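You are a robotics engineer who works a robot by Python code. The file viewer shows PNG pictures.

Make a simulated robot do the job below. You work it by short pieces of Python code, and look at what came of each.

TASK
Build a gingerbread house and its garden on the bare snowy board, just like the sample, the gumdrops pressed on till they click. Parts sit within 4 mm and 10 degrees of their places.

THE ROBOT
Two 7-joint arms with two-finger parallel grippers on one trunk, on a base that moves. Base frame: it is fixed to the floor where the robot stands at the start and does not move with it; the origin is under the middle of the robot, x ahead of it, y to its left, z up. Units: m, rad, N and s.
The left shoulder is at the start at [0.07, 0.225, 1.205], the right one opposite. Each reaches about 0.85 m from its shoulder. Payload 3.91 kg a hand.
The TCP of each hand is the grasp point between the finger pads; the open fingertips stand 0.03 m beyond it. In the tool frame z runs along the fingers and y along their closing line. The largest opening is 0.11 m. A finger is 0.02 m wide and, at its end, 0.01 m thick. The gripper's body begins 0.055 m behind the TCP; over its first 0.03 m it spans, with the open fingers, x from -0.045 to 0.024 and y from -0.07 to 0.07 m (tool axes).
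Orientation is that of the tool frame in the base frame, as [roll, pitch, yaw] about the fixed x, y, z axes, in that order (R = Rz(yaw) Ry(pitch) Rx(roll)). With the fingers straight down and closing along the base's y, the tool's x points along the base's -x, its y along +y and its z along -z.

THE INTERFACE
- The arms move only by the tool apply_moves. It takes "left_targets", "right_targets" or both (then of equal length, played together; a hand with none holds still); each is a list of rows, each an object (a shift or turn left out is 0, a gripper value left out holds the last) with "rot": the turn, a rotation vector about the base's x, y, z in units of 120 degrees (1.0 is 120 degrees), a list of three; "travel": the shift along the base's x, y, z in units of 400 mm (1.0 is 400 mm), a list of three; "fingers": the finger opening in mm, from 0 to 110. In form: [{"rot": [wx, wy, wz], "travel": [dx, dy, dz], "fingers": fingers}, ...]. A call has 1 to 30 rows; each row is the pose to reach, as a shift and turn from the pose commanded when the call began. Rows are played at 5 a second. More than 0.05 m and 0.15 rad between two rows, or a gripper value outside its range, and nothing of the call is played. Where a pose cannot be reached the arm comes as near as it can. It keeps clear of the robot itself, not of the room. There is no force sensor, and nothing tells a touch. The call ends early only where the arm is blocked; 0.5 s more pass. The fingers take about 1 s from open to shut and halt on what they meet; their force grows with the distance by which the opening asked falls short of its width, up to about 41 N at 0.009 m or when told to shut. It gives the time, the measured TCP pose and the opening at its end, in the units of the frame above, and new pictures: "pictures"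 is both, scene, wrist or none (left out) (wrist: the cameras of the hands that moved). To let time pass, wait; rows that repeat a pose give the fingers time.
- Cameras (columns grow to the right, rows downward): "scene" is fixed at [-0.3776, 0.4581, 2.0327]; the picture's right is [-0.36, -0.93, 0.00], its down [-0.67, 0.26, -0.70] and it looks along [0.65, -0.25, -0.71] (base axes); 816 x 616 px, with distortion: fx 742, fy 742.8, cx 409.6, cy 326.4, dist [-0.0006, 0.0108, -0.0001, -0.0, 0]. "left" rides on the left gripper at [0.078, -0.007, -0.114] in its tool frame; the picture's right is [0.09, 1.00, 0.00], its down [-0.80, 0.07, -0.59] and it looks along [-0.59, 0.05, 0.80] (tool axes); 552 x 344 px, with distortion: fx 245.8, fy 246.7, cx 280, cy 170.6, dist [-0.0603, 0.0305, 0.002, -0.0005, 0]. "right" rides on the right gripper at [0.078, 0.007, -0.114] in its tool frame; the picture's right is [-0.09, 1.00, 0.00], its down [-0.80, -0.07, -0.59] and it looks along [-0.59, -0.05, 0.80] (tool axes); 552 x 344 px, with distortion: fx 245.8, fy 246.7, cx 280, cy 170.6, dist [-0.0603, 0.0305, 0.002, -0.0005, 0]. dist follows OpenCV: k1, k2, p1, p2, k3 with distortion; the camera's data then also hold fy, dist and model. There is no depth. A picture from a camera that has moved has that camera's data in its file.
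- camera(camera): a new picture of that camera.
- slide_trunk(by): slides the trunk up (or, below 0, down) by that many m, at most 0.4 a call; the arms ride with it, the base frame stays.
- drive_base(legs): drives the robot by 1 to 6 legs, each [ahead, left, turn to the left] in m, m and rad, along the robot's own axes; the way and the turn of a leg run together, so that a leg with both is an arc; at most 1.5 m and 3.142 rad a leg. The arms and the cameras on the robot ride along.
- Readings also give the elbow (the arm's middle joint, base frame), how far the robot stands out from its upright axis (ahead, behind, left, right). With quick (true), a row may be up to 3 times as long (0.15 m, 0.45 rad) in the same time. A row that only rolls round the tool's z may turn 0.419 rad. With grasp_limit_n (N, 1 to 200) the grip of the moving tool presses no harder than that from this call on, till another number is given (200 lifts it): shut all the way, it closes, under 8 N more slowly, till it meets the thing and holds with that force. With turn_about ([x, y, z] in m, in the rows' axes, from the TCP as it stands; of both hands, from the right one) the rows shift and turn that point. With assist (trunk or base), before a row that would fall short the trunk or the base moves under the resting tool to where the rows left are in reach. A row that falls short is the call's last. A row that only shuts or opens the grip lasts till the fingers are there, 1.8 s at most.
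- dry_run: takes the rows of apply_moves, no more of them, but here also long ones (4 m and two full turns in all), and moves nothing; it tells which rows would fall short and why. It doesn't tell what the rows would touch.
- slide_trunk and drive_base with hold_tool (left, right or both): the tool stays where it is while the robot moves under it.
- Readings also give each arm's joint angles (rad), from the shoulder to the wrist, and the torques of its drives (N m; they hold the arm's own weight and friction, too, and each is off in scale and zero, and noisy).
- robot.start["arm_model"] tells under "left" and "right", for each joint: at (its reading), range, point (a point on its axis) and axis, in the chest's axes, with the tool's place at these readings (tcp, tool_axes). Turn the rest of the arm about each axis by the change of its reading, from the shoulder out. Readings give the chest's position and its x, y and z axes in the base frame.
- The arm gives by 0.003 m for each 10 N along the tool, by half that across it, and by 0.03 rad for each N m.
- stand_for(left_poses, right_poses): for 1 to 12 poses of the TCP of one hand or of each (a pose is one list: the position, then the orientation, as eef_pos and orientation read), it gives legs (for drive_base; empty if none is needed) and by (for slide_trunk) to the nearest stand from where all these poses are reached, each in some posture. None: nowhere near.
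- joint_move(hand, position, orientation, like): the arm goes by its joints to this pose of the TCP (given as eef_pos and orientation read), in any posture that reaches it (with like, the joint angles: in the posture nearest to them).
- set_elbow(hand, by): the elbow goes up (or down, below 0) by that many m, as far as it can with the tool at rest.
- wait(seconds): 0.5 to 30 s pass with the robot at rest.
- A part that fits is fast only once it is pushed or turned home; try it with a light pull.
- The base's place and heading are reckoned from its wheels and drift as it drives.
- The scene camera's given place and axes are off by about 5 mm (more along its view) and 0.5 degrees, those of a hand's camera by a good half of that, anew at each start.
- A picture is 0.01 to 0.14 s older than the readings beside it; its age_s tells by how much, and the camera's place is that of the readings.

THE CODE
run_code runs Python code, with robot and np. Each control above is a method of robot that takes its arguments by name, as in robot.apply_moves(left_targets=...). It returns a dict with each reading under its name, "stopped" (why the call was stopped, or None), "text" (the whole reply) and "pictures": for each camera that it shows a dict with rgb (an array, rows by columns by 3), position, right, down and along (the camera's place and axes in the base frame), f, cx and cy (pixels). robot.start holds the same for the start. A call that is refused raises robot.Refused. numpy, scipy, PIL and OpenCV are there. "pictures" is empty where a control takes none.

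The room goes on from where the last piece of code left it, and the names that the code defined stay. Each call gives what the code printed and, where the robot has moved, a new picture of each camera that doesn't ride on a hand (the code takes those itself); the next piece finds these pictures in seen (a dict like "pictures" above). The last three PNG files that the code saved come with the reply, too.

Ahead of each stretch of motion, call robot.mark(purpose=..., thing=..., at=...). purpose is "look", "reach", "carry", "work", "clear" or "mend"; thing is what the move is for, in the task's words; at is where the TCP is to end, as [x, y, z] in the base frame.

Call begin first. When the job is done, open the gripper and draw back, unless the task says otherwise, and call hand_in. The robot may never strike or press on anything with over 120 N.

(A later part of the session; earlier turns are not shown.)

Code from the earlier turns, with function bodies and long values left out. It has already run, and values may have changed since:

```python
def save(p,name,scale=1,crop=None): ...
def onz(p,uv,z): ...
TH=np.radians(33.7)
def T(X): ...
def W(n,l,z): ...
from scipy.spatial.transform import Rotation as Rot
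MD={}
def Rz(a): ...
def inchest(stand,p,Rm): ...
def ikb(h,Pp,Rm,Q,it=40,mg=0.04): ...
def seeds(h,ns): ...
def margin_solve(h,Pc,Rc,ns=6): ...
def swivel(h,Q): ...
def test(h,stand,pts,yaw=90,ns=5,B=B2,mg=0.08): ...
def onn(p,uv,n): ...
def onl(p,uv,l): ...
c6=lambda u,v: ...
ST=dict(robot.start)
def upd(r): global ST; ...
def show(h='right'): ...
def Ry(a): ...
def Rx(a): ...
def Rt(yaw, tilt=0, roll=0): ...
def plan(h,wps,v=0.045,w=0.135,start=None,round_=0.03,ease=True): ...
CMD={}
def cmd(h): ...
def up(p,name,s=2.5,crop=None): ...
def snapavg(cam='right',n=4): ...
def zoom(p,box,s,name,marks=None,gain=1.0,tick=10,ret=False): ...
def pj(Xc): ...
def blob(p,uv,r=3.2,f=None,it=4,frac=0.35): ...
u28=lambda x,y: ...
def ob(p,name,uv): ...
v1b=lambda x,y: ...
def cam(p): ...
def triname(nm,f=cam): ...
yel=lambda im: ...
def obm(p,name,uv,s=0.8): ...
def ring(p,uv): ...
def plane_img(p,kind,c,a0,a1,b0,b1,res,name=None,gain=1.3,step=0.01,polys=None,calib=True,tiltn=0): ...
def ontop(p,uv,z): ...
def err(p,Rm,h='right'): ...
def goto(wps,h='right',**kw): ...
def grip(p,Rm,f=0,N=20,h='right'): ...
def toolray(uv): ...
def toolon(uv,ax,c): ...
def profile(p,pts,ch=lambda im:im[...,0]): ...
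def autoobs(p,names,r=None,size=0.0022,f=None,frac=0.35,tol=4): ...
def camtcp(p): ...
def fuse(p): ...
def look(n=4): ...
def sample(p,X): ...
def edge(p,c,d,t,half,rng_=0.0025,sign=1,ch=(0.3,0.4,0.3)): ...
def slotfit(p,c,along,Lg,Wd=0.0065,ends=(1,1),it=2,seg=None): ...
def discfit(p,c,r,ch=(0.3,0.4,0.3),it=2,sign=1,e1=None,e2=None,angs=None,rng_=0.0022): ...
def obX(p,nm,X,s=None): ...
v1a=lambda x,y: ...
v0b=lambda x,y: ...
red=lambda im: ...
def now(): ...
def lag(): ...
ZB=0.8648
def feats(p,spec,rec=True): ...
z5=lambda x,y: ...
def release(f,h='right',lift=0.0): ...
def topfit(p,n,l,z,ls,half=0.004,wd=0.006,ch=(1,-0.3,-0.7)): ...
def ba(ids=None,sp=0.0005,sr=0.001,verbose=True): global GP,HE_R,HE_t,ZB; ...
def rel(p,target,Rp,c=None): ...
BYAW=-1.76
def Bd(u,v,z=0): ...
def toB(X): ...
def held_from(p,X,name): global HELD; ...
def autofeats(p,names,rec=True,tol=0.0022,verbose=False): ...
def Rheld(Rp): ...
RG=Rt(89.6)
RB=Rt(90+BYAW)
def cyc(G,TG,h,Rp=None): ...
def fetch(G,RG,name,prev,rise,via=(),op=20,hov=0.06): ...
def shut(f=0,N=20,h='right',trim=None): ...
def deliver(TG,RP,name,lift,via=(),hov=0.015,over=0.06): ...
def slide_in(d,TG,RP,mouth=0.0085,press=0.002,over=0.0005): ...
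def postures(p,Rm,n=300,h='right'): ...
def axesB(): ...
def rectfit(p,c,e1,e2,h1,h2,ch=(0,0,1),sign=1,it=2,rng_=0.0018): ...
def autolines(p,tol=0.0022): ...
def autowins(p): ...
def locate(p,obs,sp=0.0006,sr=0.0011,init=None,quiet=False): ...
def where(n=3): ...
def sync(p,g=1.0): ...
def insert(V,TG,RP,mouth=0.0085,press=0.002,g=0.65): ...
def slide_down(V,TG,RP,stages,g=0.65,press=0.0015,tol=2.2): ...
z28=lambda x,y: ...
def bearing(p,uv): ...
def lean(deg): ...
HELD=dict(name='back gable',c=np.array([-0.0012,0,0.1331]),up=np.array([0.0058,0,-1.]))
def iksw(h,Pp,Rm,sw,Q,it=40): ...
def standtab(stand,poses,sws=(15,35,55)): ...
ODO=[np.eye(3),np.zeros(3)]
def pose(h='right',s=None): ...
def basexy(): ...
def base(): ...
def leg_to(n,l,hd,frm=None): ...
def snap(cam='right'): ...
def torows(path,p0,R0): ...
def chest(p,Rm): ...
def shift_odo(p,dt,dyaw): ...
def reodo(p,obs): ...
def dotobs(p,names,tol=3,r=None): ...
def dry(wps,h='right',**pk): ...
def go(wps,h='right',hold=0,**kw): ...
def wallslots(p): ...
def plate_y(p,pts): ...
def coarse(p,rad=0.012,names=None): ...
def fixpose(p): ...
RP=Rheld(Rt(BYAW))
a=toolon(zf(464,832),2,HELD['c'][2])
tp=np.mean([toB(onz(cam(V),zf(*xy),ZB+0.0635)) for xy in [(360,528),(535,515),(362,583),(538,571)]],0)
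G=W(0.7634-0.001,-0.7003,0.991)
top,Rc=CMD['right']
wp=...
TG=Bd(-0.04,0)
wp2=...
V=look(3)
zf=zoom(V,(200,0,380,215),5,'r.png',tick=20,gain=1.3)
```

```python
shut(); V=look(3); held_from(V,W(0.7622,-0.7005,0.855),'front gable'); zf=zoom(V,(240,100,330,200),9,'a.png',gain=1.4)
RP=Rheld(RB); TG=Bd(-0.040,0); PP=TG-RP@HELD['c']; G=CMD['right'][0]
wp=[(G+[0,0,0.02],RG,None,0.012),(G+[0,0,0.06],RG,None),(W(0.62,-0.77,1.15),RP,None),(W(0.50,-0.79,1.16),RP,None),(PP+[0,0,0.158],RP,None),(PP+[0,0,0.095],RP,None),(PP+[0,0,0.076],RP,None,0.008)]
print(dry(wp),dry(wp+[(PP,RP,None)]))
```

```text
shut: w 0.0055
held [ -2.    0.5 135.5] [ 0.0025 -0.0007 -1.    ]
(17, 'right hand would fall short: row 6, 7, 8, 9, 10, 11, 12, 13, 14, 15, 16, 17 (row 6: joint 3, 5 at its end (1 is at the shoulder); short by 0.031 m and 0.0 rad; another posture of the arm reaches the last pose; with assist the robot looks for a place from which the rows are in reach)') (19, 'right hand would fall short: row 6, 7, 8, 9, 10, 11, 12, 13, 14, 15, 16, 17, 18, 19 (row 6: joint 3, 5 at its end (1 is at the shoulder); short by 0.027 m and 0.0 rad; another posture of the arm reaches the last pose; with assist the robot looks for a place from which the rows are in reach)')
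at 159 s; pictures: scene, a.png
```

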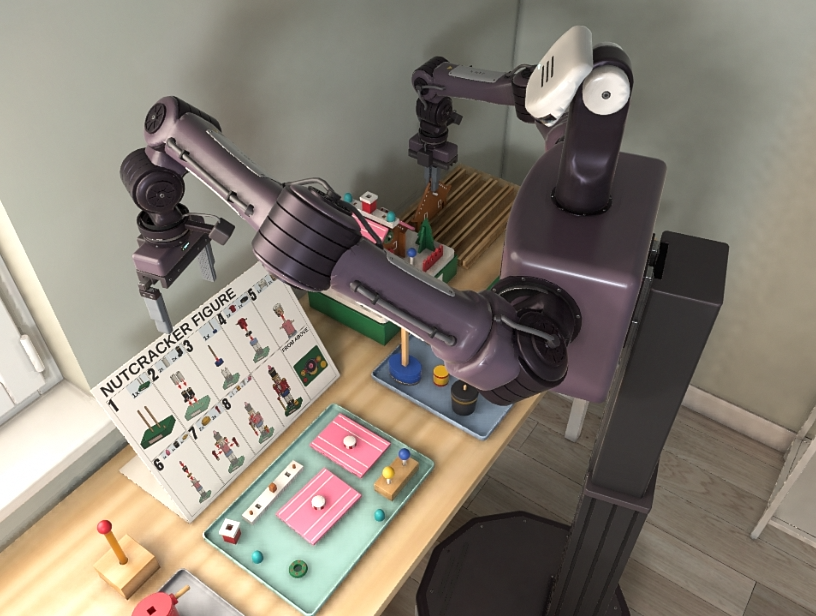

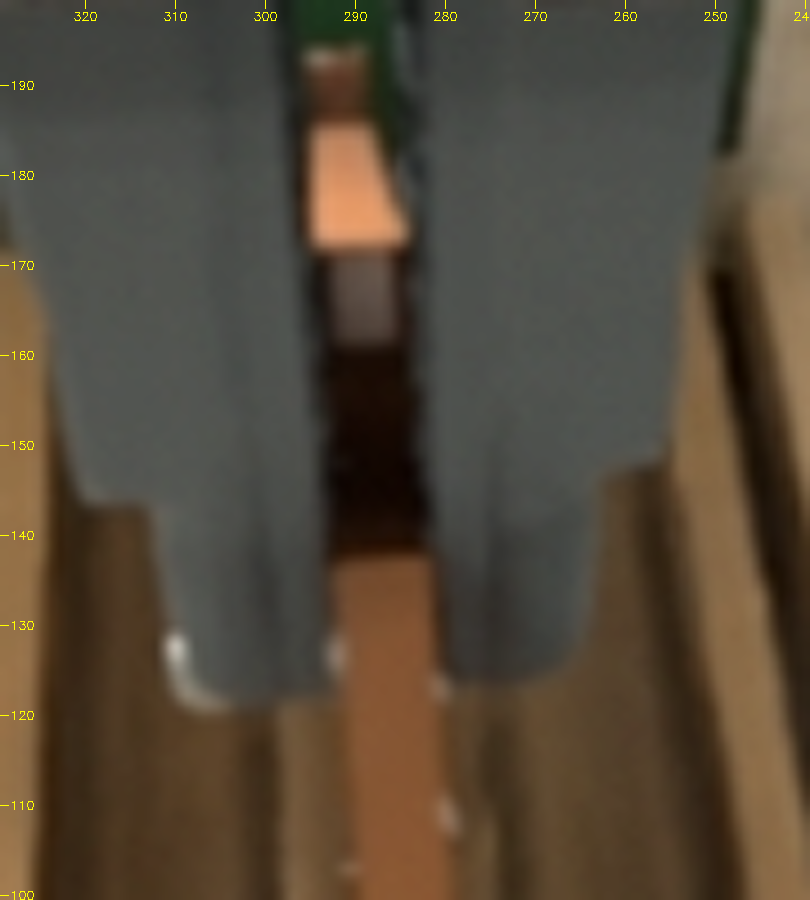

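```python
HELD['c']=np.array([-0.0014,-0.0002,0.1355]); PP=TG-RP@HELD['c']
def trunk(by):
    upd(robot.slide_trunk(by=by))
    if 'right' in CMD: CMD['right']=(CMD['right'][0]+[0,0,by],CMD['right'][1])
robot.mark(purpose='carry',thing='front gable',at=PP.tolist())
trunk(0.08); lag(); show()
for wp in ([(W(0.62,-0.77,1.15),RP,None),(W(0.50,-0.79,1.16),RP,None),(PP+[0,0,0.158],RP,None),(PP+[0,0,0.095],RP,None),(PP+[0,0,0.076],RP,None,0.008)],
           [(W(0.60,-0.72,1.08),RP,None),(W(0.52,-0.76,1.15),RP,None),(W(0.42,-0.78,1.155),RP,None),(PP+[0,0,0.13],RP,None),(PP+[0,0,0.095],RP,None),(PP+[0,0,0.076],RP,None,0.008)]):
    print(dry(wp),dry(wp+[(PP,RP,None)]))
```

```text
true-cmd mm [-0.2 -1.5 -1.1] deg [-0.14  0.04 -0.01] w 0.0056 t 160.8 tq [14.65, 3.67, 5.65, -1.46, -0.01, -0.13, -0.05]
right t=160.8 nlz [ 0.7617 -0.7012  1.0698] rpy [ 0.02  0.11 89.6 ] w 0.0056 q [ 1.34  1.13 -1.61  0.79 -1.32  0.1  -0.09] trunk 1.4378
(14, 'every row is in reach') (16, 'every row is in reach')
(14, 'every row is in reach') (16, 'every row is in reach')
at 161 s; pictures: scene
```

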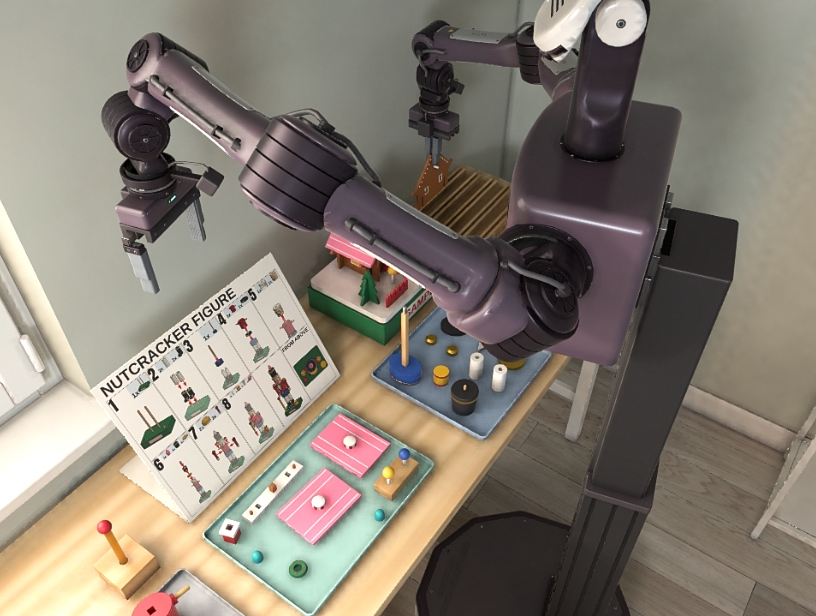

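```python
wp=[(W(0.62,-0.77,1.15),RP,None),(W(0.50,-0.79,1.16),RP,None),(PP+[0,0,0.158],RP,None),(PP+[0,0,0.095],RP,None),(PP+[0,0,0.076],RP,None,0.008)]
go(wp); lag(); show(); V=where(); rel(V,TG,RP); zf=zoom(V,(100,0,500,230),3.6,'r.png',tick=20)
print(plate_y(V,[(0.03,0.026),(0.045,0.041),(0.06,0.056)]))
```

```text
true-cmd mm [-0.7 -1.6 -0.4] deg [-0.03 -0.1   0.08] w 0.0056 t 164.0 tq [-4.0, 7.83, 6.75, -1.3, -0.03, -0.06, 0.0]
right t=164.0 nlz [ 0.3838 -0.7923  1.0759] rpy [-0.15  0.17 88.28] w 0.0056 q [ 1.11  2.3  -1.84  1.83 -0.89  0.14 -0.21] trunk 1.4364
L0 -0.4 F2 0.5 F3 0.3 F4 0.3 holeL[-0.3, -0.6] holeR[-0.3, -0.8] dot0[-0.3, -0.6] dot1[-0.4, -0.6] dot2[-0.3, -0.6]
locate: shift [ 0.29  0.65 -0.16] [ 0.01 -0.    0.  ] res px [0.1, 0.1, 0.0, 0.0, 0.1, 0.1, 0.0, 0.0, 0.0]
part minus place mm [-0.2  -1.05 75.42] deg [-0.03 -0.11  0.08]
[[np.float64(-0.3), np.float64(6.17)], [np.float64(-0.08), np.float64(5.46)], [np.float64(-0.24), np.float64(5.45)]]
at 164 s; pictures: scene, r.png
```

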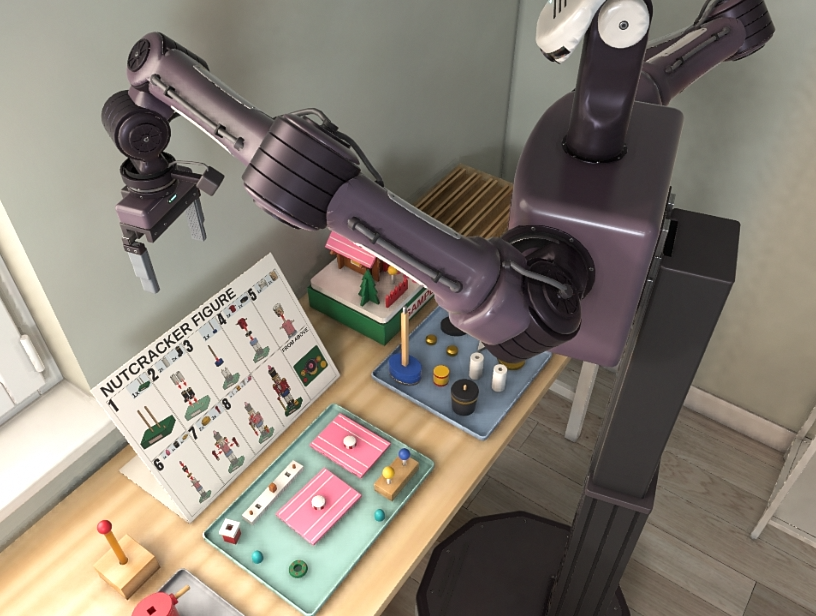

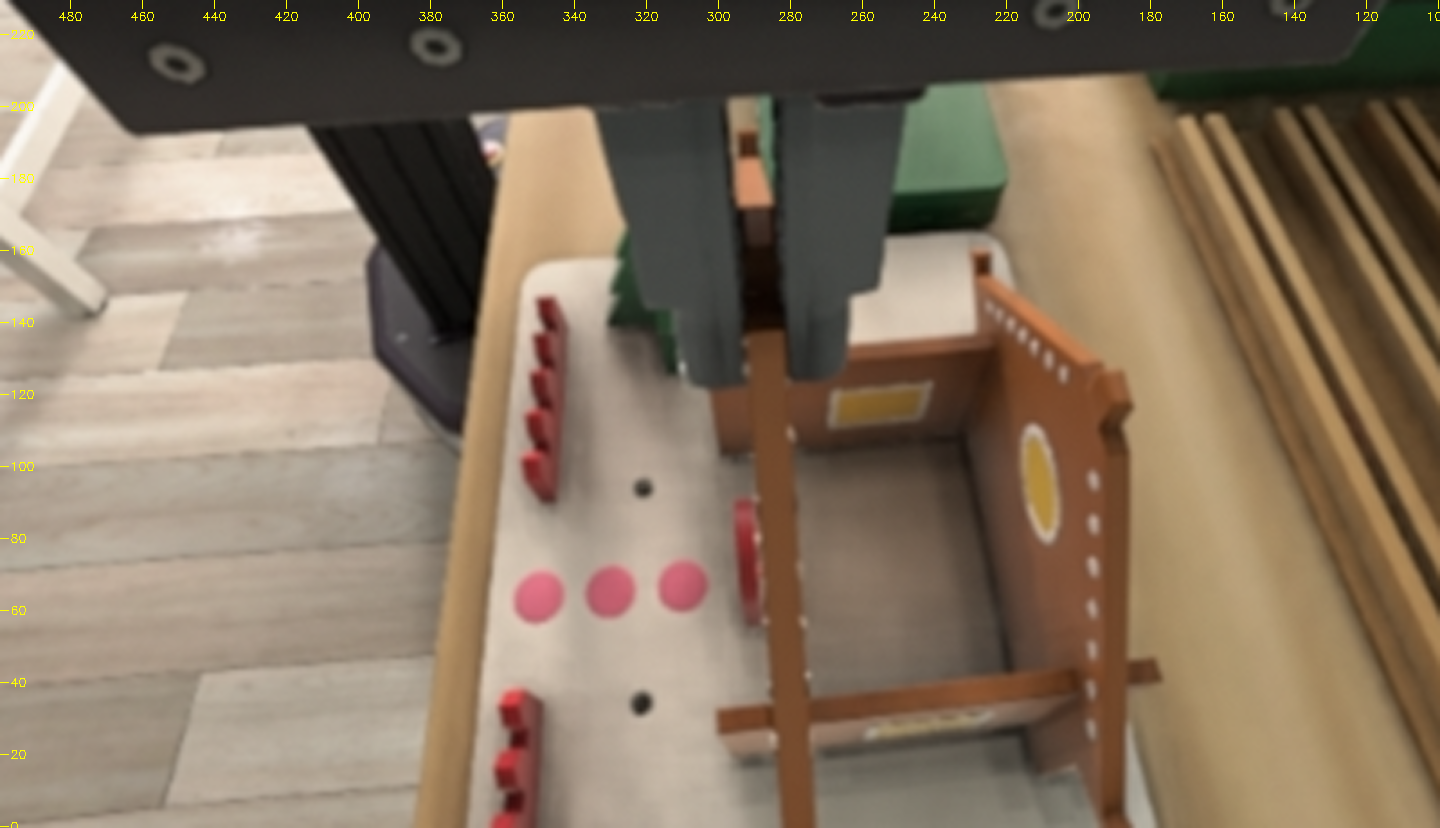

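```python
V,d,PP=slide_down(V,TG,RP,[(0.064,0.003),(0.029,0.003)])
print(d)
show()
save(V,'a') if False else None
import inspect
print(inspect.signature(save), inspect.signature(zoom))
```

```text
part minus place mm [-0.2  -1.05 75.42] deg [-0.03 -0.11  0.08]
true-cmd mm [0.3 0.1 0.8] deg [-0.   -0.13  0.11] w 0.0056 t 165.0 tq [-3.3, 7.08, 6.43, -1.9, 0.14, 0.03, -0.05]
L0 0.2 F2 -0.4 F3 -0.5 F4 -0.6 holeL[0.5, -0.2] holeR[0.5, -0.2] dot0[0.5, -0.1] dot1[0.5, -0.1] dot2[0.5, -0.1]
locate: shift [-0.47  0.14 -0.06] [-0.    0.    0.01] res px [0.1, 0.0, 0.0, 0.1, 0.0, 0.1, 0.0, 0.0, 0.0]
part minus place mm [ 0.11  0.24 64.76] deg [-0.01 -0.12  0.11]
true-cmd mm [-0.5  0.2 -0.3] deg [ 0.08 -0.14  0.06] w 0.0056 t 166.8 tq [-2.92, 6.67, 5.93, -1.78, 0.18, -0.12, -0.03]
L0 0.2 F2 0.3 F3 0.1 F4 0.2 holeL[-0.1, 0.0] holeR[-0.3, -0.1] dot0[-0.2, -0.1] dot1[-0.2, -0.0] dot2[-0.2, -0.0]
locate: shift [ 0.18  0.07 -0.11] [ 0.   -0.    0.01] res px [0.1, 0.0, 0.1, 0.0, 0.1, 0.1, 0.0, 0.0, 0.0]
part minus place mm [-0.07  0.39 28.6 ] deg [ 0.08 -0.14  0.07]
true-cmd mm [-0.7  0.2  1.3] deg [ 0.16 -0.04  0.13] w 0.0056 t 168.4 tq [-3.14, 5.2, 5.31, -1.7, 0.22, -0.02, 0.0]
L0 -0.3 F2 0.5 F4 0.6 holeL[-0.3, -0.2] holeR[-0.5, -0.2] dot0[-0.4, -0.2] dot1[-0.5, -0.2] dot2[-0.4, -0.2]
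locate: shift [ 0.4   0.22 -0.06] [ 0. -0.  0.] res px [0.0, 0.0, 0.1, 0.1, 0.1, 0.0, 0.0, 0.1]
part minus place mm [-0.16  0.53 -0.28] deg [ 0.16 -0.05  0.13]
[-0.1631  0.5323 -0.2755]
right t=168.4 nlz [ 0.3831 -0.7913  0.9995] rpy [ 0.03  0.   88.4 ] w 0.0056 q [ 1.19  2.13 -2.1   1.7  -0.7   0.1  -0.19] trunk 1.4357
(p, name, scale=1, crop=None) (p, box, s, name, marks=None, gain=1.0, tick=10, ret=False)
at 168 s; pictures: scene
```

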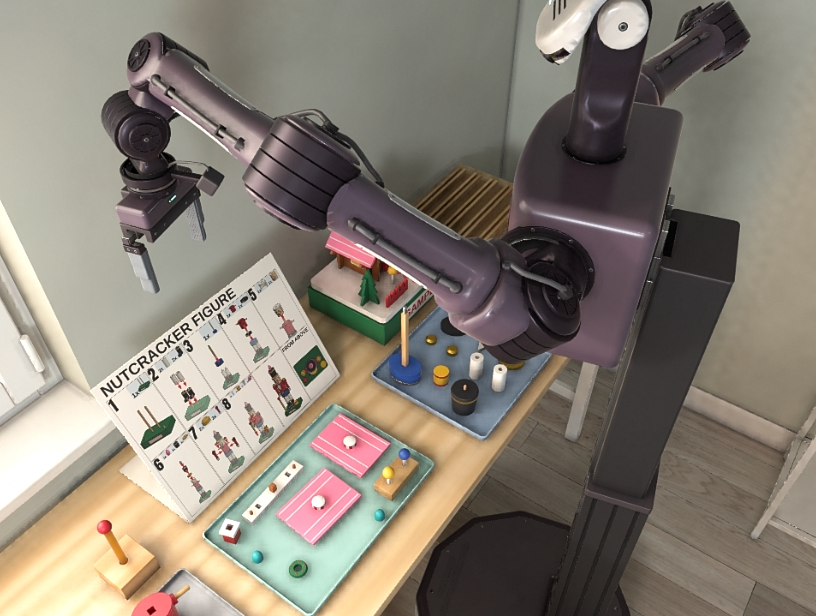

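```python
p0=CMD['right'][0].copy()
robot.mark(purpose='clear',thing='front gable',at=list(map(float,p0+np.array([0,0,0.09]))))
release(20)
go([(p0+np.array([0,0,0.09]),CMD['right'][1],20)])
show()
V=look(3)
save(V,'a',2)
import types
names=[k for k,v in globals().items() if isinstance(v,types.FunctionType)]
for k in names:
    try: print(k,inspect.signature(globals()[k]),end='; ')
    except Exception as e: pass
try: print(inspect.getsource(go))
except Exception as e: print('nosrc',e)
```

```text
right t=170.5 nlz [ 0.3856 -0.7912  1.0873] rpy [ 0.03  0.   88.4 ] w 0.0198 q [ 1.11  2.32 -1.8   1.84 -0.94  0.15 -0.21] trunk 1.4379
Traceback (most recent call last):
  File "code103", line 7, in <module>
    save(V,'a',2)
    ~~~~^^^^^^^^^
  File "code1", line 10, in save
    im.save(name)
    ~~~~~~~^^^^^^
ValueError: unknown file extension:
at 170 s; pictures: scene
```

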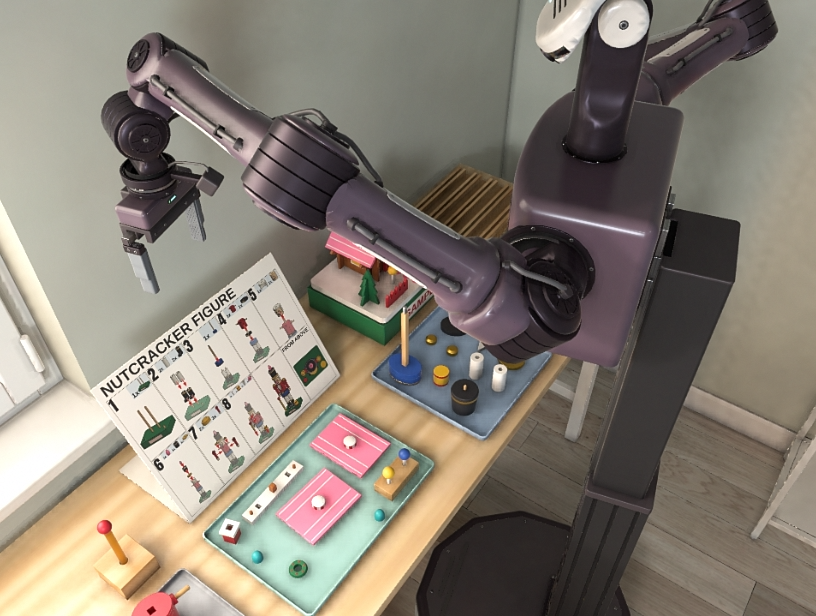

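```python
save(V,'a.png',2)
import types
names=[k for k,v in globals().items() if isinstance(v,types.FunctionType)]
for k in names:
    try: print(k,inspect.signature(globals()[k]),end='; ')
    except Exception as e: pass
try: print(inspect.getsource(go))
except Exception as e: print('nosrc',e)
```

```text
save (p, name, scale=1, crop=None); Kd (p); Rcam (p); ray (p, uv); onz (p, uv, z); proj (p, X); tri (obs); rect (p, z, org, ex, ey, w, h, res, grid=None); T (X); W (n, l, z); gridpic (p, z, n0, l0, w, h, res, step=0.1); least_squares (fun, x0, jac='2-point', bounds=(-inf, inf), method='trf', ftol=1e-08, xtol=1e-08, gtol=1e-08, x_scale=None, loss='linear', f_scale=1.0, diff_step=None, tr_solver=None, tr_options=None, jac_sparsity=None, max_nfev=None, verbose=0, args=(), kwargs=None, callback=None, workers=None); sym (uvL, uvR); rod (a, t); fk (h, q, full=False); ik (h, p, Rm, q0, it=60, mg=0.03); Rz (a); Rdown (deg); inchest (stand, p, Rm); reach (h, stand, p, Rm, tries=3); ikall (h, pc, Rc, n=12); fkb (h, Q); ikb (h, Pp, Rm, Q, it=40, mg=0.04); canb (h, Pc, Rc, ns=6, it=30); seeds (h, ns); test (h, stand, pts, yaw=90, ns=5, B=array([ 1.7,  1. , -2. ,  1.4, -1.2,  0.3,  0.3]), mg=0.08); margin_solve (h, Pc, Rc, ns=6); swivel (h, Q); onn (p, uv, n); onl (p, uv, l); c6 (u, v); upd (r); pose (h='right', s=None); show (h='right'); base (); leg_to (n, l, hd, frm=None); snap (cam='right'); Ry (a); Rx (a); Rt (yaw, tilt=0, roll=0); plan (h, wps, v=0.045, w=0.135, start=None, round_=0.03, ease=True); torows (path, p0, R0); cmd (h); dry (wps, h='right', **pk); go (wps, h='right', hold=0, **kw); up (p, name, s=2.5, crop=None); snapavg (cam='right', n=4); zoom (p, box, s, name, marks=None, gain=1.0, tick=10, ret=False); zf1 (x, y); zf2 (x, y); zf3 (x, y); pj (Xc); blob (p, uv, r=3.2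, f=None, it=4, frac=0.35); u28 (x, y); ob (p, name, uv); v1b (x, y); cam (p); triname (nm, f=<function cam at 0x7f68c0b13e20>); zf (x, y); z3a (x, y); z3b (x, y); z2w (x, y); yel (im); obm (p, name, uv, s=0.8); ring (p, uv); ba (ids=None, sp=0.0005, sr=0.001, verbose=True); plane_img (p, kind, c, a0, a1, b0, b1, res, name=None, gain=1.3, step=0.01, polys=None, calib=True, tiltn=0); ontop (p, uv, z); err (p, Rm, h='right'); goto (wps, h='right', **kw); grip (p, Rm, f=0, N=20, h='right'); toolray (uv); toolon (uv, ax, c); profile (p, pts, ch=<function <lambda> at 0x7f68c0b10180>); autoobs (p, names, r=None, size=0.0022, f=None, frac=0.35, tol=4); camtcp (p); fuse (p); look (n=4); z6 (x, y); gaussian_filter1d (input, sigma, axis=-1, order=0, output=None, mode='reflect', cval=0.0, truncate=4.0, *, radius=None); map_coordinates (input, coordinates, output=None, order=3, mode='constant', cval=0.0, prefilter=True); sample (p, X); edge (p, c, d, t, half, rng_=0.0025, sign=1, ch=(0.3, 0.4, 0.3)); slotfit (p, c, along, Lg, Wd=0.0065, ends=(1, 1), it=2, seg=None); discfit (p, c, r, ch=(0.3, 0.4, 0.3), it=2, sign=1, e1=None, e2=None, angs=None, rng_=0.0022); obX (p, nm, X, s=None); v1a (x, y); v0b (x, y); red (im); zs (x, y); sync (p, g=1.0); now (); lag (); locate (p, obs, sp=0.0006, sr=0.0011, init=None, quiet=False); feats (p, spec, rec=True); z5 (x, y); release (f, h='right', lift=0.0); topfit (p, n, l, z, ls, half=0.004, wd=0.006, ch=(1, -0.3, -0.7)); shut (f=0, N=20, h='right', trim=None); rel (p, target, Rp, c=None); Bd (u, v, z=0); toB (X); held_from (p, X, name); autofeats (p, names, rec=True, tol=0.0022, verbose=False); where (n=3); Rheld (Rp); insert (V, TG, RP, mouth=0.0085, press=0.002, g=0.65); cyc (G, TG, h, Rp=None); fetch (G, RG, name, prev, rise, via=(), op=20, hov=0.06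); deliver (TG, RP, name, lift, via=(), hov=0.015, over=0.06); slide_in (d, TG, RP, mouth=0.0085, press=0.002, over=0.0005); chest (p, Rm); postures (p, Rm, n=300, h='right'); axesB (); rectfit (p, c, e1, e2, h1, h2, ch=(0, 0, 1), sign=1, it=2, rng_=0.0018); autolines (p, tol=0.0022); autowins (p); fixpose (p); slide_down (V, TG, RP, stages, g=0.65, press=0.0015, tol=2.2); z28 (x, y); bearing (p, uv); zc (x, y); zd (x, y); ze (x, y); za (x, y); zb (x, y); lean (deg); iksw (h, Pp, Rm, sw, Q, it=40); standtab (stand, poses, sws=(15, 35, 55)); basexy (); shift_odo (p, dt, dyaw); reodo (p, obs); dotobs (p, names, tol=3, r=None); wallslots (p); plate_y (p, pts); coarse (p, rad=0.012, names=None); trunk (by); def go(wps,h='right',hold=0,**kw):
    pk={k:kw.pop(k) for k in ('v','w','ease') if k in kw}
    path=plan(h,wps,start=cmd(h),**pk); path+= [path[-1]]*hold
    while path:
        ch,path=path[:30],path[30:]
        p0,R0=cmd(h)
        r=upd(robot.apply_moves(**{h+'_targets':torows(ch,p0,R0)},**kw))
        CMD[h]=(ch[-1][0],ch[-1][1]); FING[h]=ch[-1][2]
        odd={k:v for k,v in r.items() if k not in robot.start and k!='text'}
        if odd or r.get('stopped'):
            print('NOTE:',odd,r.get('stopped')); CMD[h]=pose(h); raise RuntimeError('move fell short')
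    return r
at 170 s; pictures: a.png
```

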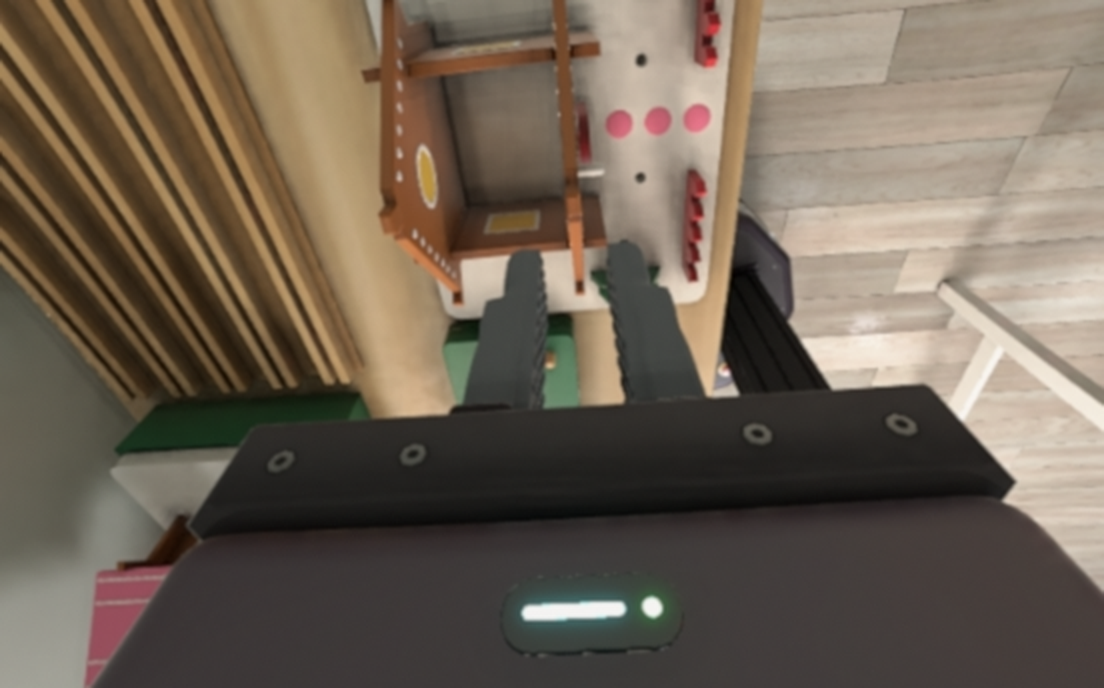

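```python
print(ST.keys())
print({k:v for k,v in ST.items() if 'stand' in k or 'out' in k or 'elbow' in k or 'chest' in k})
base()
Y0=BYAW
place={
 'lolL':[(Bd(-.094,.036,z),Rt(Y0,20)) for z in (.059,.12)],
 'lolR':[(Bd(-.094,-.036,z),Rt(Y0,20)) for z in (.059,.12)],
 'wr':[(Bd(u,0,.11),Rt(Y0,50)) for u in (-.065,-.10)],
 'roofR0':[(Bd(0,-.06,z),Rt(90+Y0,0)) for z in (.13,.19)],
 'roofR45':[(Bd(0,-.075,z),Rt(90+Y0,45)) for z in (.12,.18)],
 'roofL0':[(Bd(0,.06,z),Rt(90+Y0,0)) for z in (.13,.19)],
 'roofL45':[(Bd(0,.075,z),Rt(90+Y0,-45)) for z in (.12,.18)],
 'ridge0':[(Bd(0,0,z),Rt(Y0,0)) for z in (.16,.21)],
 'ridge90':[(Bd(0,0,z),Rt(90+Y0,0)) for z in (.165,.21)],
 'gum':[(Bd(u,0,.2),Rt(90+Y0,0)) for u in (-.058,.058)],
}
pick={
 'lol':[(W(.40,-.02,z),Rt(90,20)) for z in (.93,.99)],
 'roofB':[(W(.51,-.025,z),Rt(90,0)) for z in (.89,.99)],
 'roofA':[(W(.48,.11,z),Rt(0,0)) for z in (.89,.99)],
 'gum1':[(W(.377,.066,z),Rt(90,0)) for z in (.885,.99)],
 'ridge':[(W(.565,.135,z),Rt(90,0)) for z in (.885,.99)],
 'chim':[(W(.56,.245,z),Rt(90,0)) for z in (.89,.99)],
 'gum2':[(W(.50,.25,z),Rt(90,0)) for z in (.885,.99)],
 'wreath':[(W(.43,.225,z),Rt(90,-35)) for z in (.885,.99)],
}
def okmap(stands,poses,mg=0.08):
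    # every stand x pose: is there an elbow-up/out posture inside the limits
    PC=[inchest(s,p,Rm) for s in stands for p,Rm in poses]
    Pc=np.array([a for a,b in PC]);Rc=np.array([b for a,b in PC])
    res=np.zeros(len(Pc),bool)
    m=MD['right']; rg=m['rg'].copy(); m['rg'][6]=[-9,9]
    try:
        for q0 in ([0.1,2.15,-0.9,1.8,-0.7,0.3,0.5],[1.1,2.2,-1.9,1.5,-0.8,0.1,-0.2],[-0.3,2.2,0.5,1.6,-1.1,0.7,2.0],[0.9,2.2,0.2,1.2,-0.7,1.0,1.0]):
            idx=np.where(~res)[0]
            Q,ok=ikb('right',Pc[idx],Rc[idx],np.tile(q0,(len(idx),1)).astype(float),30,mg)
            sw=swivel('right',Q); res[idx]=ok&(sw>-5)&(sw<100)
    finally: m['rg'][:]=rg
    return res.reshape(len(stands),len(poses))
import time,itertools
stands=[(n,l,hd,z) for n in (.165,) for l in (-.32,-.24,-.16,-.08) for hd in (10,25,40,55) for z in (1.22,1.32,1.43)]
names=list(place)+list(pick); poses=[x for k in place for x in place[k]]+[x for k in pick for x in pick[k]]
t0=time.time(); M=okmap(stands,poses); print(time.time()-t0)
print(names)
for s,m in zip(stands,M):
    a=m.reshape(-1,2).sum(1); st=''.join('-oO'[k] for k in a); print(s,st[:10],st[10:],a.sum())
```

```text
dict_keys(['stopped', 'text', 't', 'left_eef_pos', 'left_orientation', 'left_width', 'left_joint angles', 'left_joint torques', 'left_elbow', 'right_eef_pos', 'right_orientation', 'right_width', 'right_joint angles', 'right_joint torques', 'right_elbow', 'trunk travel left (down, up)', 'robot x, y, heading', 'stands out', 'chest position', 'chest axes', 'pictures', 'arm_model', 'cut short', "right joints allow a turn about the tool's z of", 'right hand out of reach, approached as far as the arm can'])
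{'left_elbow': [0.2341, 0.3399, 1.6203], 'right_elbow': [0.5235, -0.4676, 1.5138], 'stands out': [0.631, 0.265, 0.382, 0.715], 'chest position': [0.2622, -0.082, 1.4379], 'chest axes': [[0.6779, 0.7352, -0.0026], [-0.7352, 0.6779, 0.0016], [0.003, 0.0009, 1.0]], "right joints allow a turn about the tool's z of": [3.316, -3.665], 'right hand out of reach, approached as far as the arm can': 'row 11 (row 11: joint 2 at its end (1 is at the shoulder); short by 0.031 m and 0.0 rad)'}
0.9314815998077393
['lolL', 'lolR', 'wr', 'roofR0', 'roofR45', 'roofL0', 'roofL45', 'ridge0', 'ridge90', 'gum', 'lol', 'roofB', 'roofA', 'gum1', 'ridge', 'chim', 'gum2', 'wreath']
(0.165, -0.32, 10, 1.22) ---OOo-OOo -------- 10
(0.165, -0.32, 10, 1.32) OO-OOO-OOo O------- 17
(0.165, -0.32, 10, 1.43) Oo-OOO-OOO o------- 16
(0.165, -0.32, 25, 1.22) ----O----- OO------ 6
(0.165, -0.32, 25, 1.32) -o-oOo---- OO------ 9
(0.165, -0.32, 25, 1.43) o-oOOO-OOO oo------ 16
(0.165, -0.32, 40, 1.22) ----O----- OO-O---- 8
(0.165, -0.32, 40, 1.32) ---o------ OO-o---- 6
(0.165, -0.32, 40, 1.43) -o-OoOOOOo OO------ 17
(0.165, -0.32, 55, 1.22) ---------- OooOo--- 7
(0.165, -0.32, 55, 1.32) ------o--- OOOOO--- 11
(0.165, -0.32, 55, 1.43) ---------- OOOOo--- 9
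(0.165, -0.24, 10, 1.22) -oOOOO-OOo OO------ 18
(0.165, -0.24, 10, 1.32) OOoOOOoOOO OO------ 22
(0.165, -0.24, 10, 1.43) oO-OOOOOOO oo------ 19
(0.165, -0.24, 25, 1.22) ----O----- OO------ 6
(0.165, -0.24, 25, 1.32) oo-OOooooo OO------ 15
(0.165, -0.24, 25, 1.43) ---OoOOOOO oO------ 16
(0.165, -0.24, 40, 1.22) ---------- OOoOO--- 9
(0.165, -0.24, 40, 1.32) ---O-ooooo OOOOO--- 17
(0.165, -0.24, 40, 1.43) o--O-OOOOo oOOOo--- 20
(0.165, -0.24, 55, 1.22) ---------- -OoOooo- 8
(0.165, -0.24, 55, 1.32) ---------- oOOOOoO- 12
(0.165, -0.24, 55, 1.43) o--------- OOOOO-o- 12
(0.165, -0.16, 10, 1.22) oOOO-OOOOO OO------ 21
(0.165, -0.16, 10, 1.32) OOOO-OOOOO OO------ 22
(0.165, -0.16, 10, 1.43) OO-O-OOOOO oO------ 19
(0.165, -0.16, 25, 1.22) oO-O-----o OOOOO--- 16
(0.165, -0.16, 25, 1.32) oO-O-OOOOO OOOOO--- 25
(0.165, -0.16, 25, 1.43) ---O-OOOOO oOOOo--- 20
(0.165, -0.16, 40, 1.22) ---O------ -OoOOOO- 13
(0.165, -0.16, 40, 1.32) ---O-ooOOo -OOOOoo- 19
(0.165, -0.16, 40, 1.43) -ooO-OoOOo oOOOO--- 21
(0.165, -0.16, 55, 1.22) ---------- -ooOooo- 7
(0.165, -0.16, 55, 1.32) ---------- -OOOOOO- 12
(0.165, -0.16, 55, 1.43) ---------- OOOOOOO- 14
(0.165, -0.08, 10, 1.22) OOOO-OOOOO oOOOO--- 27
(0.165, -0.08, 10, 1.32) OOOO-OOOOO OOOOO--- 28
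(0.165, -0.08, 10, 1.43) OOOO-OOOOO oOOOo--- 26
(0.165, -0.08, 25, 1.22) OO-O-ooOOO -OoOOOo- 24
(0.165, -0.08, 25, 1.32) OO-O-OOOOO oOOOOo-- 26
(0.165, -0.08, 25, 1.43) oOO--OOOOO oOOOO--- 24
(0.165, -0.08, 40, 1.22) -O---o-OOO -ooOOOO- 19
(0.165, -0.08, 40, 1.32) -----OOOOO -OOOOOO- 22
(0.165, -0.08, 40, 1.43) o----Ooooo OOOOOOO- 21
(0.165, -0.08, 55, 1.22) ---------- --OoOoo- 7
(0.165, -0.08, 55, 1.32) ---------- -oOOOOOo 12
(0.165, -0.08, 55, 1.43) -----o---- oOOOOOOo 15
at 170 s; pictures: none, as the robot has not moved
```

```python
pick={
 'lol0':[(W(.39,-.02,z),Rt(0,20)) for z in (.93,.99)],
 'lol90':[(W(.40,-.03,z),Rt(90,20)) for z in (.93,.99)],
 'roofB':[(W(.51,-.025,z),Rt(90,0)) for z in (.89,1.05)],
 'roofA':[(W(.48,.11,z),Rt(0,0)) for z in (.89,1.05)],
 'gum1':[(W(.377,.066,z),Rt(60,0)) for z in (.885,1.05)],
 'ridge':[(W(.565,.135,z),Rt(90,0)) for z in (.885,1.05)],
 'chim':[(W(.56,.245,z),Rt(90,0)) for z in (.89,1.0)],
 'gum2':[(W(.50,.25,z),Rt(60,0)) for z in (.885,1.0)],
 'wreath':[(W(.43,.225,z),Rt(90,-35)) for z in (.885,.99)],
 'wreathB':[(W(.43,.225,z),Rt(-90,-35)) for z in (.885,.99)],
 'wreathC':[(W(.43,.225,z),Rt(0,-35)) for z in (.885,.99)],
}
stands=[(n,l,hd,z) for n in (.165,.2) for l in (-.12,-.06,0,.05) for hd in (-5,5,15,25) for z in (1.25,1.33)]
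names=list(place)+list(pick); poses=[x for k in place for x in place[k]]+[x for k in pick for x in pick[k]]
M=okmap(stands,poses,0.1)
print(names)
for s,m in zip(stands,M):
    a=m.reshape(-1,2).sum(1); st=''.join('-oO'[k] for k in a); print(s,st[:10],st[10:],a.sum())
print(ST['text'])
```

```text
['lolL', 'lolR', 'wr', 'roofR0', 'roofR45', 'roofL0', 'roofL45', 'ridge0', 'ridge90', 'gum', 'lol0', 'lol90', 'roofB', 'roofA', 'gum1', 'ridge', 'chim', 'gum2', 'wreath', 'wreathB', 'wreathC']
(0.165, -0.12, -5, 1.25) OOOO-OOOOO -OO-------- 22
(0.165, -0.12, -5, 1.33) OOOO-OOOOO -OO-------- 22
(0.165, -0.12, 5, 1.25) OOOO-OOOOO -Oo-------- 21
(0.165, -0.12, 5, 1.33) OOOO-OOOOO -OO-------- 22
(0.165, -0.12, 15, 1.25) OOoO-OOOOO oOoOOo---O- 28
(0.165, -0.12, 15, 1.33) OO-O-OOOOO -OOOOo---O- 27
(0.165, -0.12, 25, 1.25) OO-O-ooOOo O-oOOo---O- 23
(0.165, -0.12, 25, 1.33) oO-O-OOOOO OOOOOO---O- 29
(0.165, -0.06, -5, 1.25) OOOO-OOOOO -OO-------- 22
(0.165, -0.06, -5, 1.33) OOOO-OOOOO -OO-------- 22
(0.165, -0.06, 5, 1.25) OOOO-OOOOO o-oOO----O- 26
(0.165, -0.06, 5, 1.33) OOOO-OOOOO -OOOOo---O- 29
(0.165, -0.06, 15, 1.25) OOOO-OOOOO o-oOOo---O- 27
(0.165, -0.06, 15, 1.33) OOOO-OOOOO OoOOOO---O- 31
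(0.165, -0.06, 25, 1.25) OO-O-OoOOO --oOOoOO-O- 27
(0.165, -0.06, 25, 1.33) OoOo-OOOOO OoOOOOOO-Oo 34
(0.165, 0, -5, 1.25) OOO--OOOOO o-oOO------ 22
(0.165, 0, -5, 1.33) OOO--OOOOO OOOOO------ 26
(0.165, 0, 5, 1.25) OOOo-OOOOO --oOOo---O- 25
(0.165, 0, 5, 1.33) OOO--OOOOO OoOOOO---O- 29
(0.165, 0, 15, 1.25) OoO--OOOOO --oOOoOO-O- 27
(0.165, 0, 15, 1.33) O-O--OOOOO o-OOOOOO-Oo 30
(0.165, 0, 25, 1.25) O-O--OOOOO --ooooOO-O- 24
(0.165, 0, 25, 1.33) O----OOoOO o-oOOOOO-Oo 26
(0.165, 0.05, -5, 1.25) OOO--OOOOo --oOOo----- 21
(0.165, 0.05, -5, 1.33) O-O--OO--o ooOOOO----- 19
(0.165, 0.05, 5, 1.25) O-O--OOOOo --oOOoo---o 21
(0.165, 0.05, 5, 1.33) O-o--OOooo ooOOOO---oo 22
(0.165, 0.05, 15, 1.25) O----OOOOo --oOooOO-O- 22
(0.165, 0.05, 15, 1.33) O----OOooo --OOoOOO-Oo 23
(0.165, 0.05, 25, 1.25) o----OO--- --ooooOO-O- 15
(0.165, 0.05, 25, 1.33) -----oO--- --oOoOOO-Oo 16
(0.2, -0.12, -5, 1.25) OOOO-OOOOO -oO-------- 21
(0.2, -0.12, -5, 1.33) OOOO-OOOOO -OO-------- 22
(0.2, -0.12, 5, 1.25) OOOO-OOOOO -OO-------- 22
(0.2, -0.12, 5, 1.33) OOOO-OOOOO -OO-------- 22
(0.2, -0.12, 15, 1.25) OO-O-OoOOo -ooOoO---O- 23
(0.2, -0.12, 15, 1.33) OO-O-OOOOO -OOOoo---o- 25
(0.2, -0.12, 25, 1.25) ---O-ooo-o --oOOo---O- 14
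(0.2, -0.12, 25, 1.33) ---O-OOOOO -oOOOO---O- 23
(0.2, -0.06, -5, 1.25) OOOO-OOOOO --O-------- 20
(0.2, -0.06, -5, 1.33) OOOO-OOOOO -oO-------- 21
(0.2, -0.06, 5, 1.25) OOOO-OOOOO --oOOo---O- 26
(0.2, -0.06, 5, 1.33) OOOO-OOOOO -oOOOo---O- 28
(0.2, -0.06, 15, 1.25) OOoO-OoOOO --oOOo---O- 24
(0.2, -0.06, 15, 1.33) OOOO-OOOOO -oOOOO---O- 29
(0.2, -0.06, 25, 1.25) -O-O-ooOOO --oOOoOO-Oo 25
(0.2, -0.06, 25, 1.33) -oOo-OOOOO --OOOOOo-Oo 28
(0.2, 0, -5, 1.25) OOOo-OOOOO --oOOo----- 23
(0.2, 0, -5, 1.33) OOO--OOOOO -oOOOo----- 24
(0.2, 0, 5, 1.25) OOOO-OOOOO --oOOo---O- 26
(0.2, 0, 5, 1.33) OOOo-OOOOO -oOOOO---O- 28
(0.2, 0, 15, 1.25) OoOo-OoOOO --oOOoOo-OO 28
(0.2, 0, 15, 1.33) O-O--OOOOO --OOOOOo-Oo 28
(0.2, 0, 25, 1.25) O-O--OOOOO --oOooOO-Oo 26
(0.2, 0, 25, 1.33) O----OOoOO --oOoOOO-Oo 24
(0.2, 0.05, -5, 1.25) OOO--OOOOo --oOOO----- 22
(0.2, 0.05, -5, 1.33) O-O--OOooo ooOOOO----- 21
(0.2, 0.05, 5, 1.25) O-O--OOOOO --OOooo--oO 24
(0.2, 0.05, 5, 1.33) O----OOOOo --OOOOo--OO 24
(0.2, 0.05, 15, 1.25) O----OOOOo --oOooOO-Oo 23
(0.2, 0.05, 15, 1.33) O----OOooo --oOoOOO-Oo 22
(0.2, 0.05, 25, 1.25) o----OO--- ---O-oOO-Oo 15
(0.2, 0.05, 25, 1.33) -----oO--- --oOoOOO-Oo 16
t: 170.5
left_eef_pos: [0.503, 0.4781, 1.3687]
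left_orientation: [3.14, -0.004, -2.315]
left_width: 0.1102
left_joint angles: [2.297, 0.314, -2.295, 1.183, -1.461, 0.794, 2.225]
left_joint torques: [18.6, 0.94, 5.91, -4.6, 0.09, -0.07, -0.08]
left_elbow: [0.2341, 0.3399, 1.6203]
right_eef_pos: [0.7646, -0.4395, 1.0873]
right_orientation: [3.141, 0.0, -1.0]
right_width: 0.0198
right_joint angles: [1.112, 2.32, -1.805, 1.84, -0.935, 0.152, -0.211]
right_joint torques: [-4.35, 6.64, 6.63, -2.02, 0.0, 0.09, -0.03]
right_elbow: [0.5235, -0.4676, 1.5138]
right joints allow a turn about the tool's z of: [3.316, -3.665]
trunk travel left (down, up): [-0.932, 0.008]
robot x, y, heading: [0.2577, -0.0832, 0.821]
stands out: [0.631, 0.265, 0.382, 0.715]
chest position: [0.2622, -0.082, 1.4379]
chest axes: [[0.6779, 0.7352, -0.0026], [-0.7352, 0.6779, 0.0016], [0.003, 0.0009, 1.0]]
at 170 s; pictures: none, as the robot has not moved
```

```python
def emu(st,wps,verbose=False):
    "dry run of world waypoints as if the robot stood at st; starts from the present arm posture"
    A=ODO[0]@Rot.from_matrix(np.array(ST['chest axes']).T).as_matrix(); o=ODO[0]@np.array(ST['chest position'])+ODO[1]
    w2=[]
    for wp in wps:
        pc,Rc=inchest(st,wp[0],wp[1]); w2.append((o+A@pc,A@Rc,20))
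    p0,R0=cmd('right'); r=robot.dry_run(right_targets=torows(w2,p0,R0))
    return r['text']
def slerp(R1,R2,u): return Rot.from_rotvec(u*Rot.from_matrix(R2@R1.T).as_rotvec()).as_matrix()@R1
st=(0.14,-0.06,22,1.38)
def trip(pk,Rp,pl,Rl,zt=1.10,nm=0.52):
    a=T(pk); b=T(pl)
    top=(Bd(-0.04,0,0.22),Rt(88))
    mid=W(nm,-0.25,zt)
    w=[top,(W(nm-0.04,-0.5,zt),Rt(80)),(mid,Rt(70)),(W((a[0]+nm)/2,(a[1]-0.25)/2,zt-0.03),slerp(Rt(70),Rp,0.6)),(pk+[0,0,0.07],Rp),(pk,Rp),(pk+[0,0,0.07],Rp),
       (W((a[0]+nm)/2,(a[1]-0.25)/2,zt-0.03),slerp(Rp,Rl,0.25)),(mid,slerp(Rp,Rl,0.5)),(W(nm-0.04,-0.5,zt),slerp(Rp,Rl,0.8)),(pl+[0,0,0.06],Rl),(pl,Rl)]
    return w
TR={'lolL':(W(.40,.0,.93),Rt(60,20),Bd(-.094,.036,.059),Rt(Y0,20)),
 'wreath':(W(.43,.225,.885),Rt(-60,-35),Bd(-.065,0,.11),Rt(Y0,55)),
 'roofR':(W(.51,-.025,.89),Rt(90,-22),Bd(0,-.07,.125),Rt(90,22)),
 'roofL':(W(.48,.11,.89),Rt(0,22),Bd(0,.07,.125),Rt(90,-22)),
 'ridge':(W(.565,.135,.885),Rt(90),Bd(0,0,.16),Rt(0)),
 'chim':(W(.56,.245,.89),Rt(90),Bd(0,0,.19),Rt(90)),
 'gum2':(W(.50,.25,.885),Rt(60),Bd(.058,0,.17),Rt(90)),
 'gum1':(W(.377,.066,.885),Rt(60),Bd(-.058,0,.17),Rt(90))}
for k,v in TR.items(): print(k,emu(st,trip(*v)),'\n')
```

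```text
lolL right hand would fall short: row 4, 5, 6, 7, 8, 9, 10, 11, 12 (row 4: joint 4, 5 at its end (1 is at the shoulder); short by 0.117 m and 0.192 rad; another posture of the arm reaches the last pose; with assist the robot looks for a place from which the rows are in reach) 

wreath right hand would fall short: row 4, 5, 6, 7, 8, 9, 10, 11, 12 (row 4: joint 1, 7 at its end (1 is at the shoulder); short by 0.066 m and 0.384 rad; another posture of the arm reaches the last pose; with assist the robot looks for a place from which the rows are in reach) 

roofR right hand would fall short: row 5, 6, 7, 8, 11, 12 (row 5: joint 1, 2 at its end (1 is at the shoulder); short by 0.137 m and 0.175 rad; no clear posture reaches the last pose from here; it does with the base 0.0 m ahead and -0.1 to the left and the trunk moved by -0.15; with assist the robot looks for a place from which the rows are in reach) 

roofL right hand would fall short: row 4, 5, 6, 7, 8, 9, 10, 11, 12 (row 4: joint 1, 4 at its end (1 is at the shoulder); short by 0.138 m and 0.559 rad; another posture of the arm reaches the last pose; with assist the robot looks for a place from which the rows are in reach) 

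ridge right hand would fall short: row 5, 6, 7, 8, 9 (row 5: joint 1, 2 at its end (1 is at the shoulder); short by 0.207 m and 0.122 rad; another posture of the arm reaches the last pose; with assist the robot looks for a place from which the rows are in reach) 

chim right hand would fall short: row 4, 5, 6, 7, 8 (row 4: joint 1, 2 at its end (1 is at the shoulder); short by 0.033 m and 0.035 rad; another posture of the arm reaches the last pose; with assist the robot looks for a place from which the rows are in reach) 

gum2 right hand would fall short: row 4, 5, 6, 7, 8 (row 4: joint 1, 2 at its end (1 is at the shoulder); short by 0.041 m and 0.017 rad; another posture of the arm reaches the last pose; with assist the robot looks for a place from which the rows are in reach) 

gum1 right hand would fall short: row 4, 5, 6, 7, 8, 9, 10, 11, 12 (row 4: joint 1, 4, 5 at its end (1 is at the shoulder); short by 0.135 m and 0.087 rad; another posture of the arm reaches the last pose; with assist the robot looks for a place from which the rows are in reach)
at 170 s; pictures: scene
```

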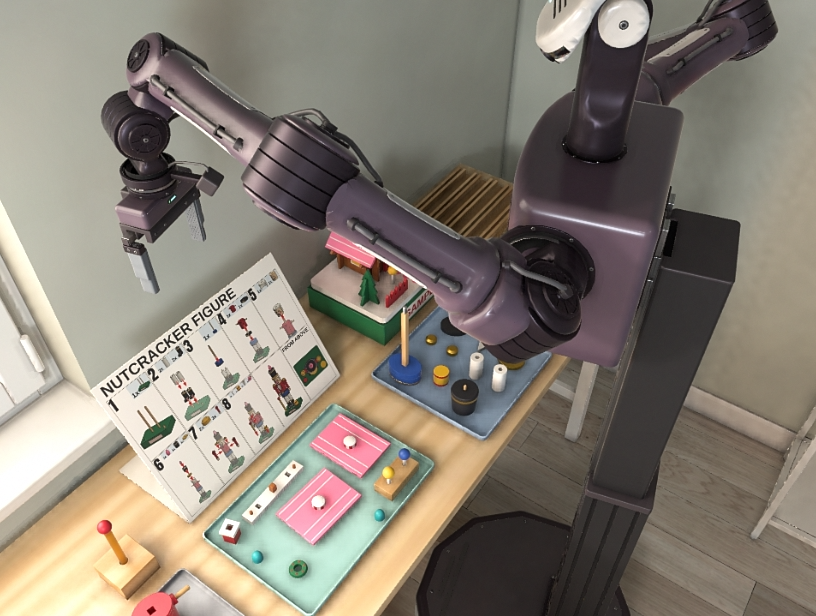

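```python
import re
def chestw(x,y,z,yaw,tilt=0):
    A=ODO[0]@Rot.from_matrix(np.array(ST['chest axes']).T).as_matrix(); o=ODO[0]@np.array(ST['chest position'])+ODO[1]
    return o+A@np.array([x,y,z]),A@Rz(-TH)@Rt(yaw,tilt)
def polar(r,az,d,yaw,tilt=0): return chestw(.065+r*np.cos(np.radians(az)),-.225+r*np.sin(np.radians(az)),-d,yaw,tilt)
def dtext(ps):
    p0,R0=cmd('right'); t=robot.dry_run(right_targets=torows([(p,Rm,20) for p,Rm in ps],p0,R0))['text']
    m=re.search(r'fall short: row ([\d, ]+) \(row \d+: ([^;]*)',t)
    return (None,'') if not m else ([int(x) for x in m.group(1).split(',')],m.group(2))
azs=list(range(-80,41,10))
for d in (.32,.42,.52):
  for r in (.30,.38,.46):
    out=[]
    for yaw in (0,60):
        bad,why=dtext([polar(r,az,d,yaw) for az in azs])
        out.append('yaw%d: %s %s'%(yaw,'all' if bad is None else [azs[b-1] for b in bad],why[:22]))
    print(d,r,out)
```

```text
0.32 0.3 ['yaw0: [30, 40] joint 5, 7 at its end ', 'yaw60: all ']
0.32 0.38 ['yaw0: [30, 40] joint 5, 7 at its end ', 'yaw60: all ']
0.32 0.46 ['yaw0: all ', 'yaw60: all ']
0.42 0.3 ['yaw0: [40] joint 5, 7 at its end ', 'yaw60: all ']
0.42 0.38 ['yaw0: all ', 'yaw60: all ']
0.42 0.46 ['yaw0: all ', 'yaw60: all ']
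0.52 0.3 ['yaw0: all ', 'yaw60: all ']
0.52 0.38 ['yaw0: all ', 'yaw60: all ']
0.52 0.46 ['yaw0: all ', 'yaw60: all ']
at 170 s; pictures: scene
```

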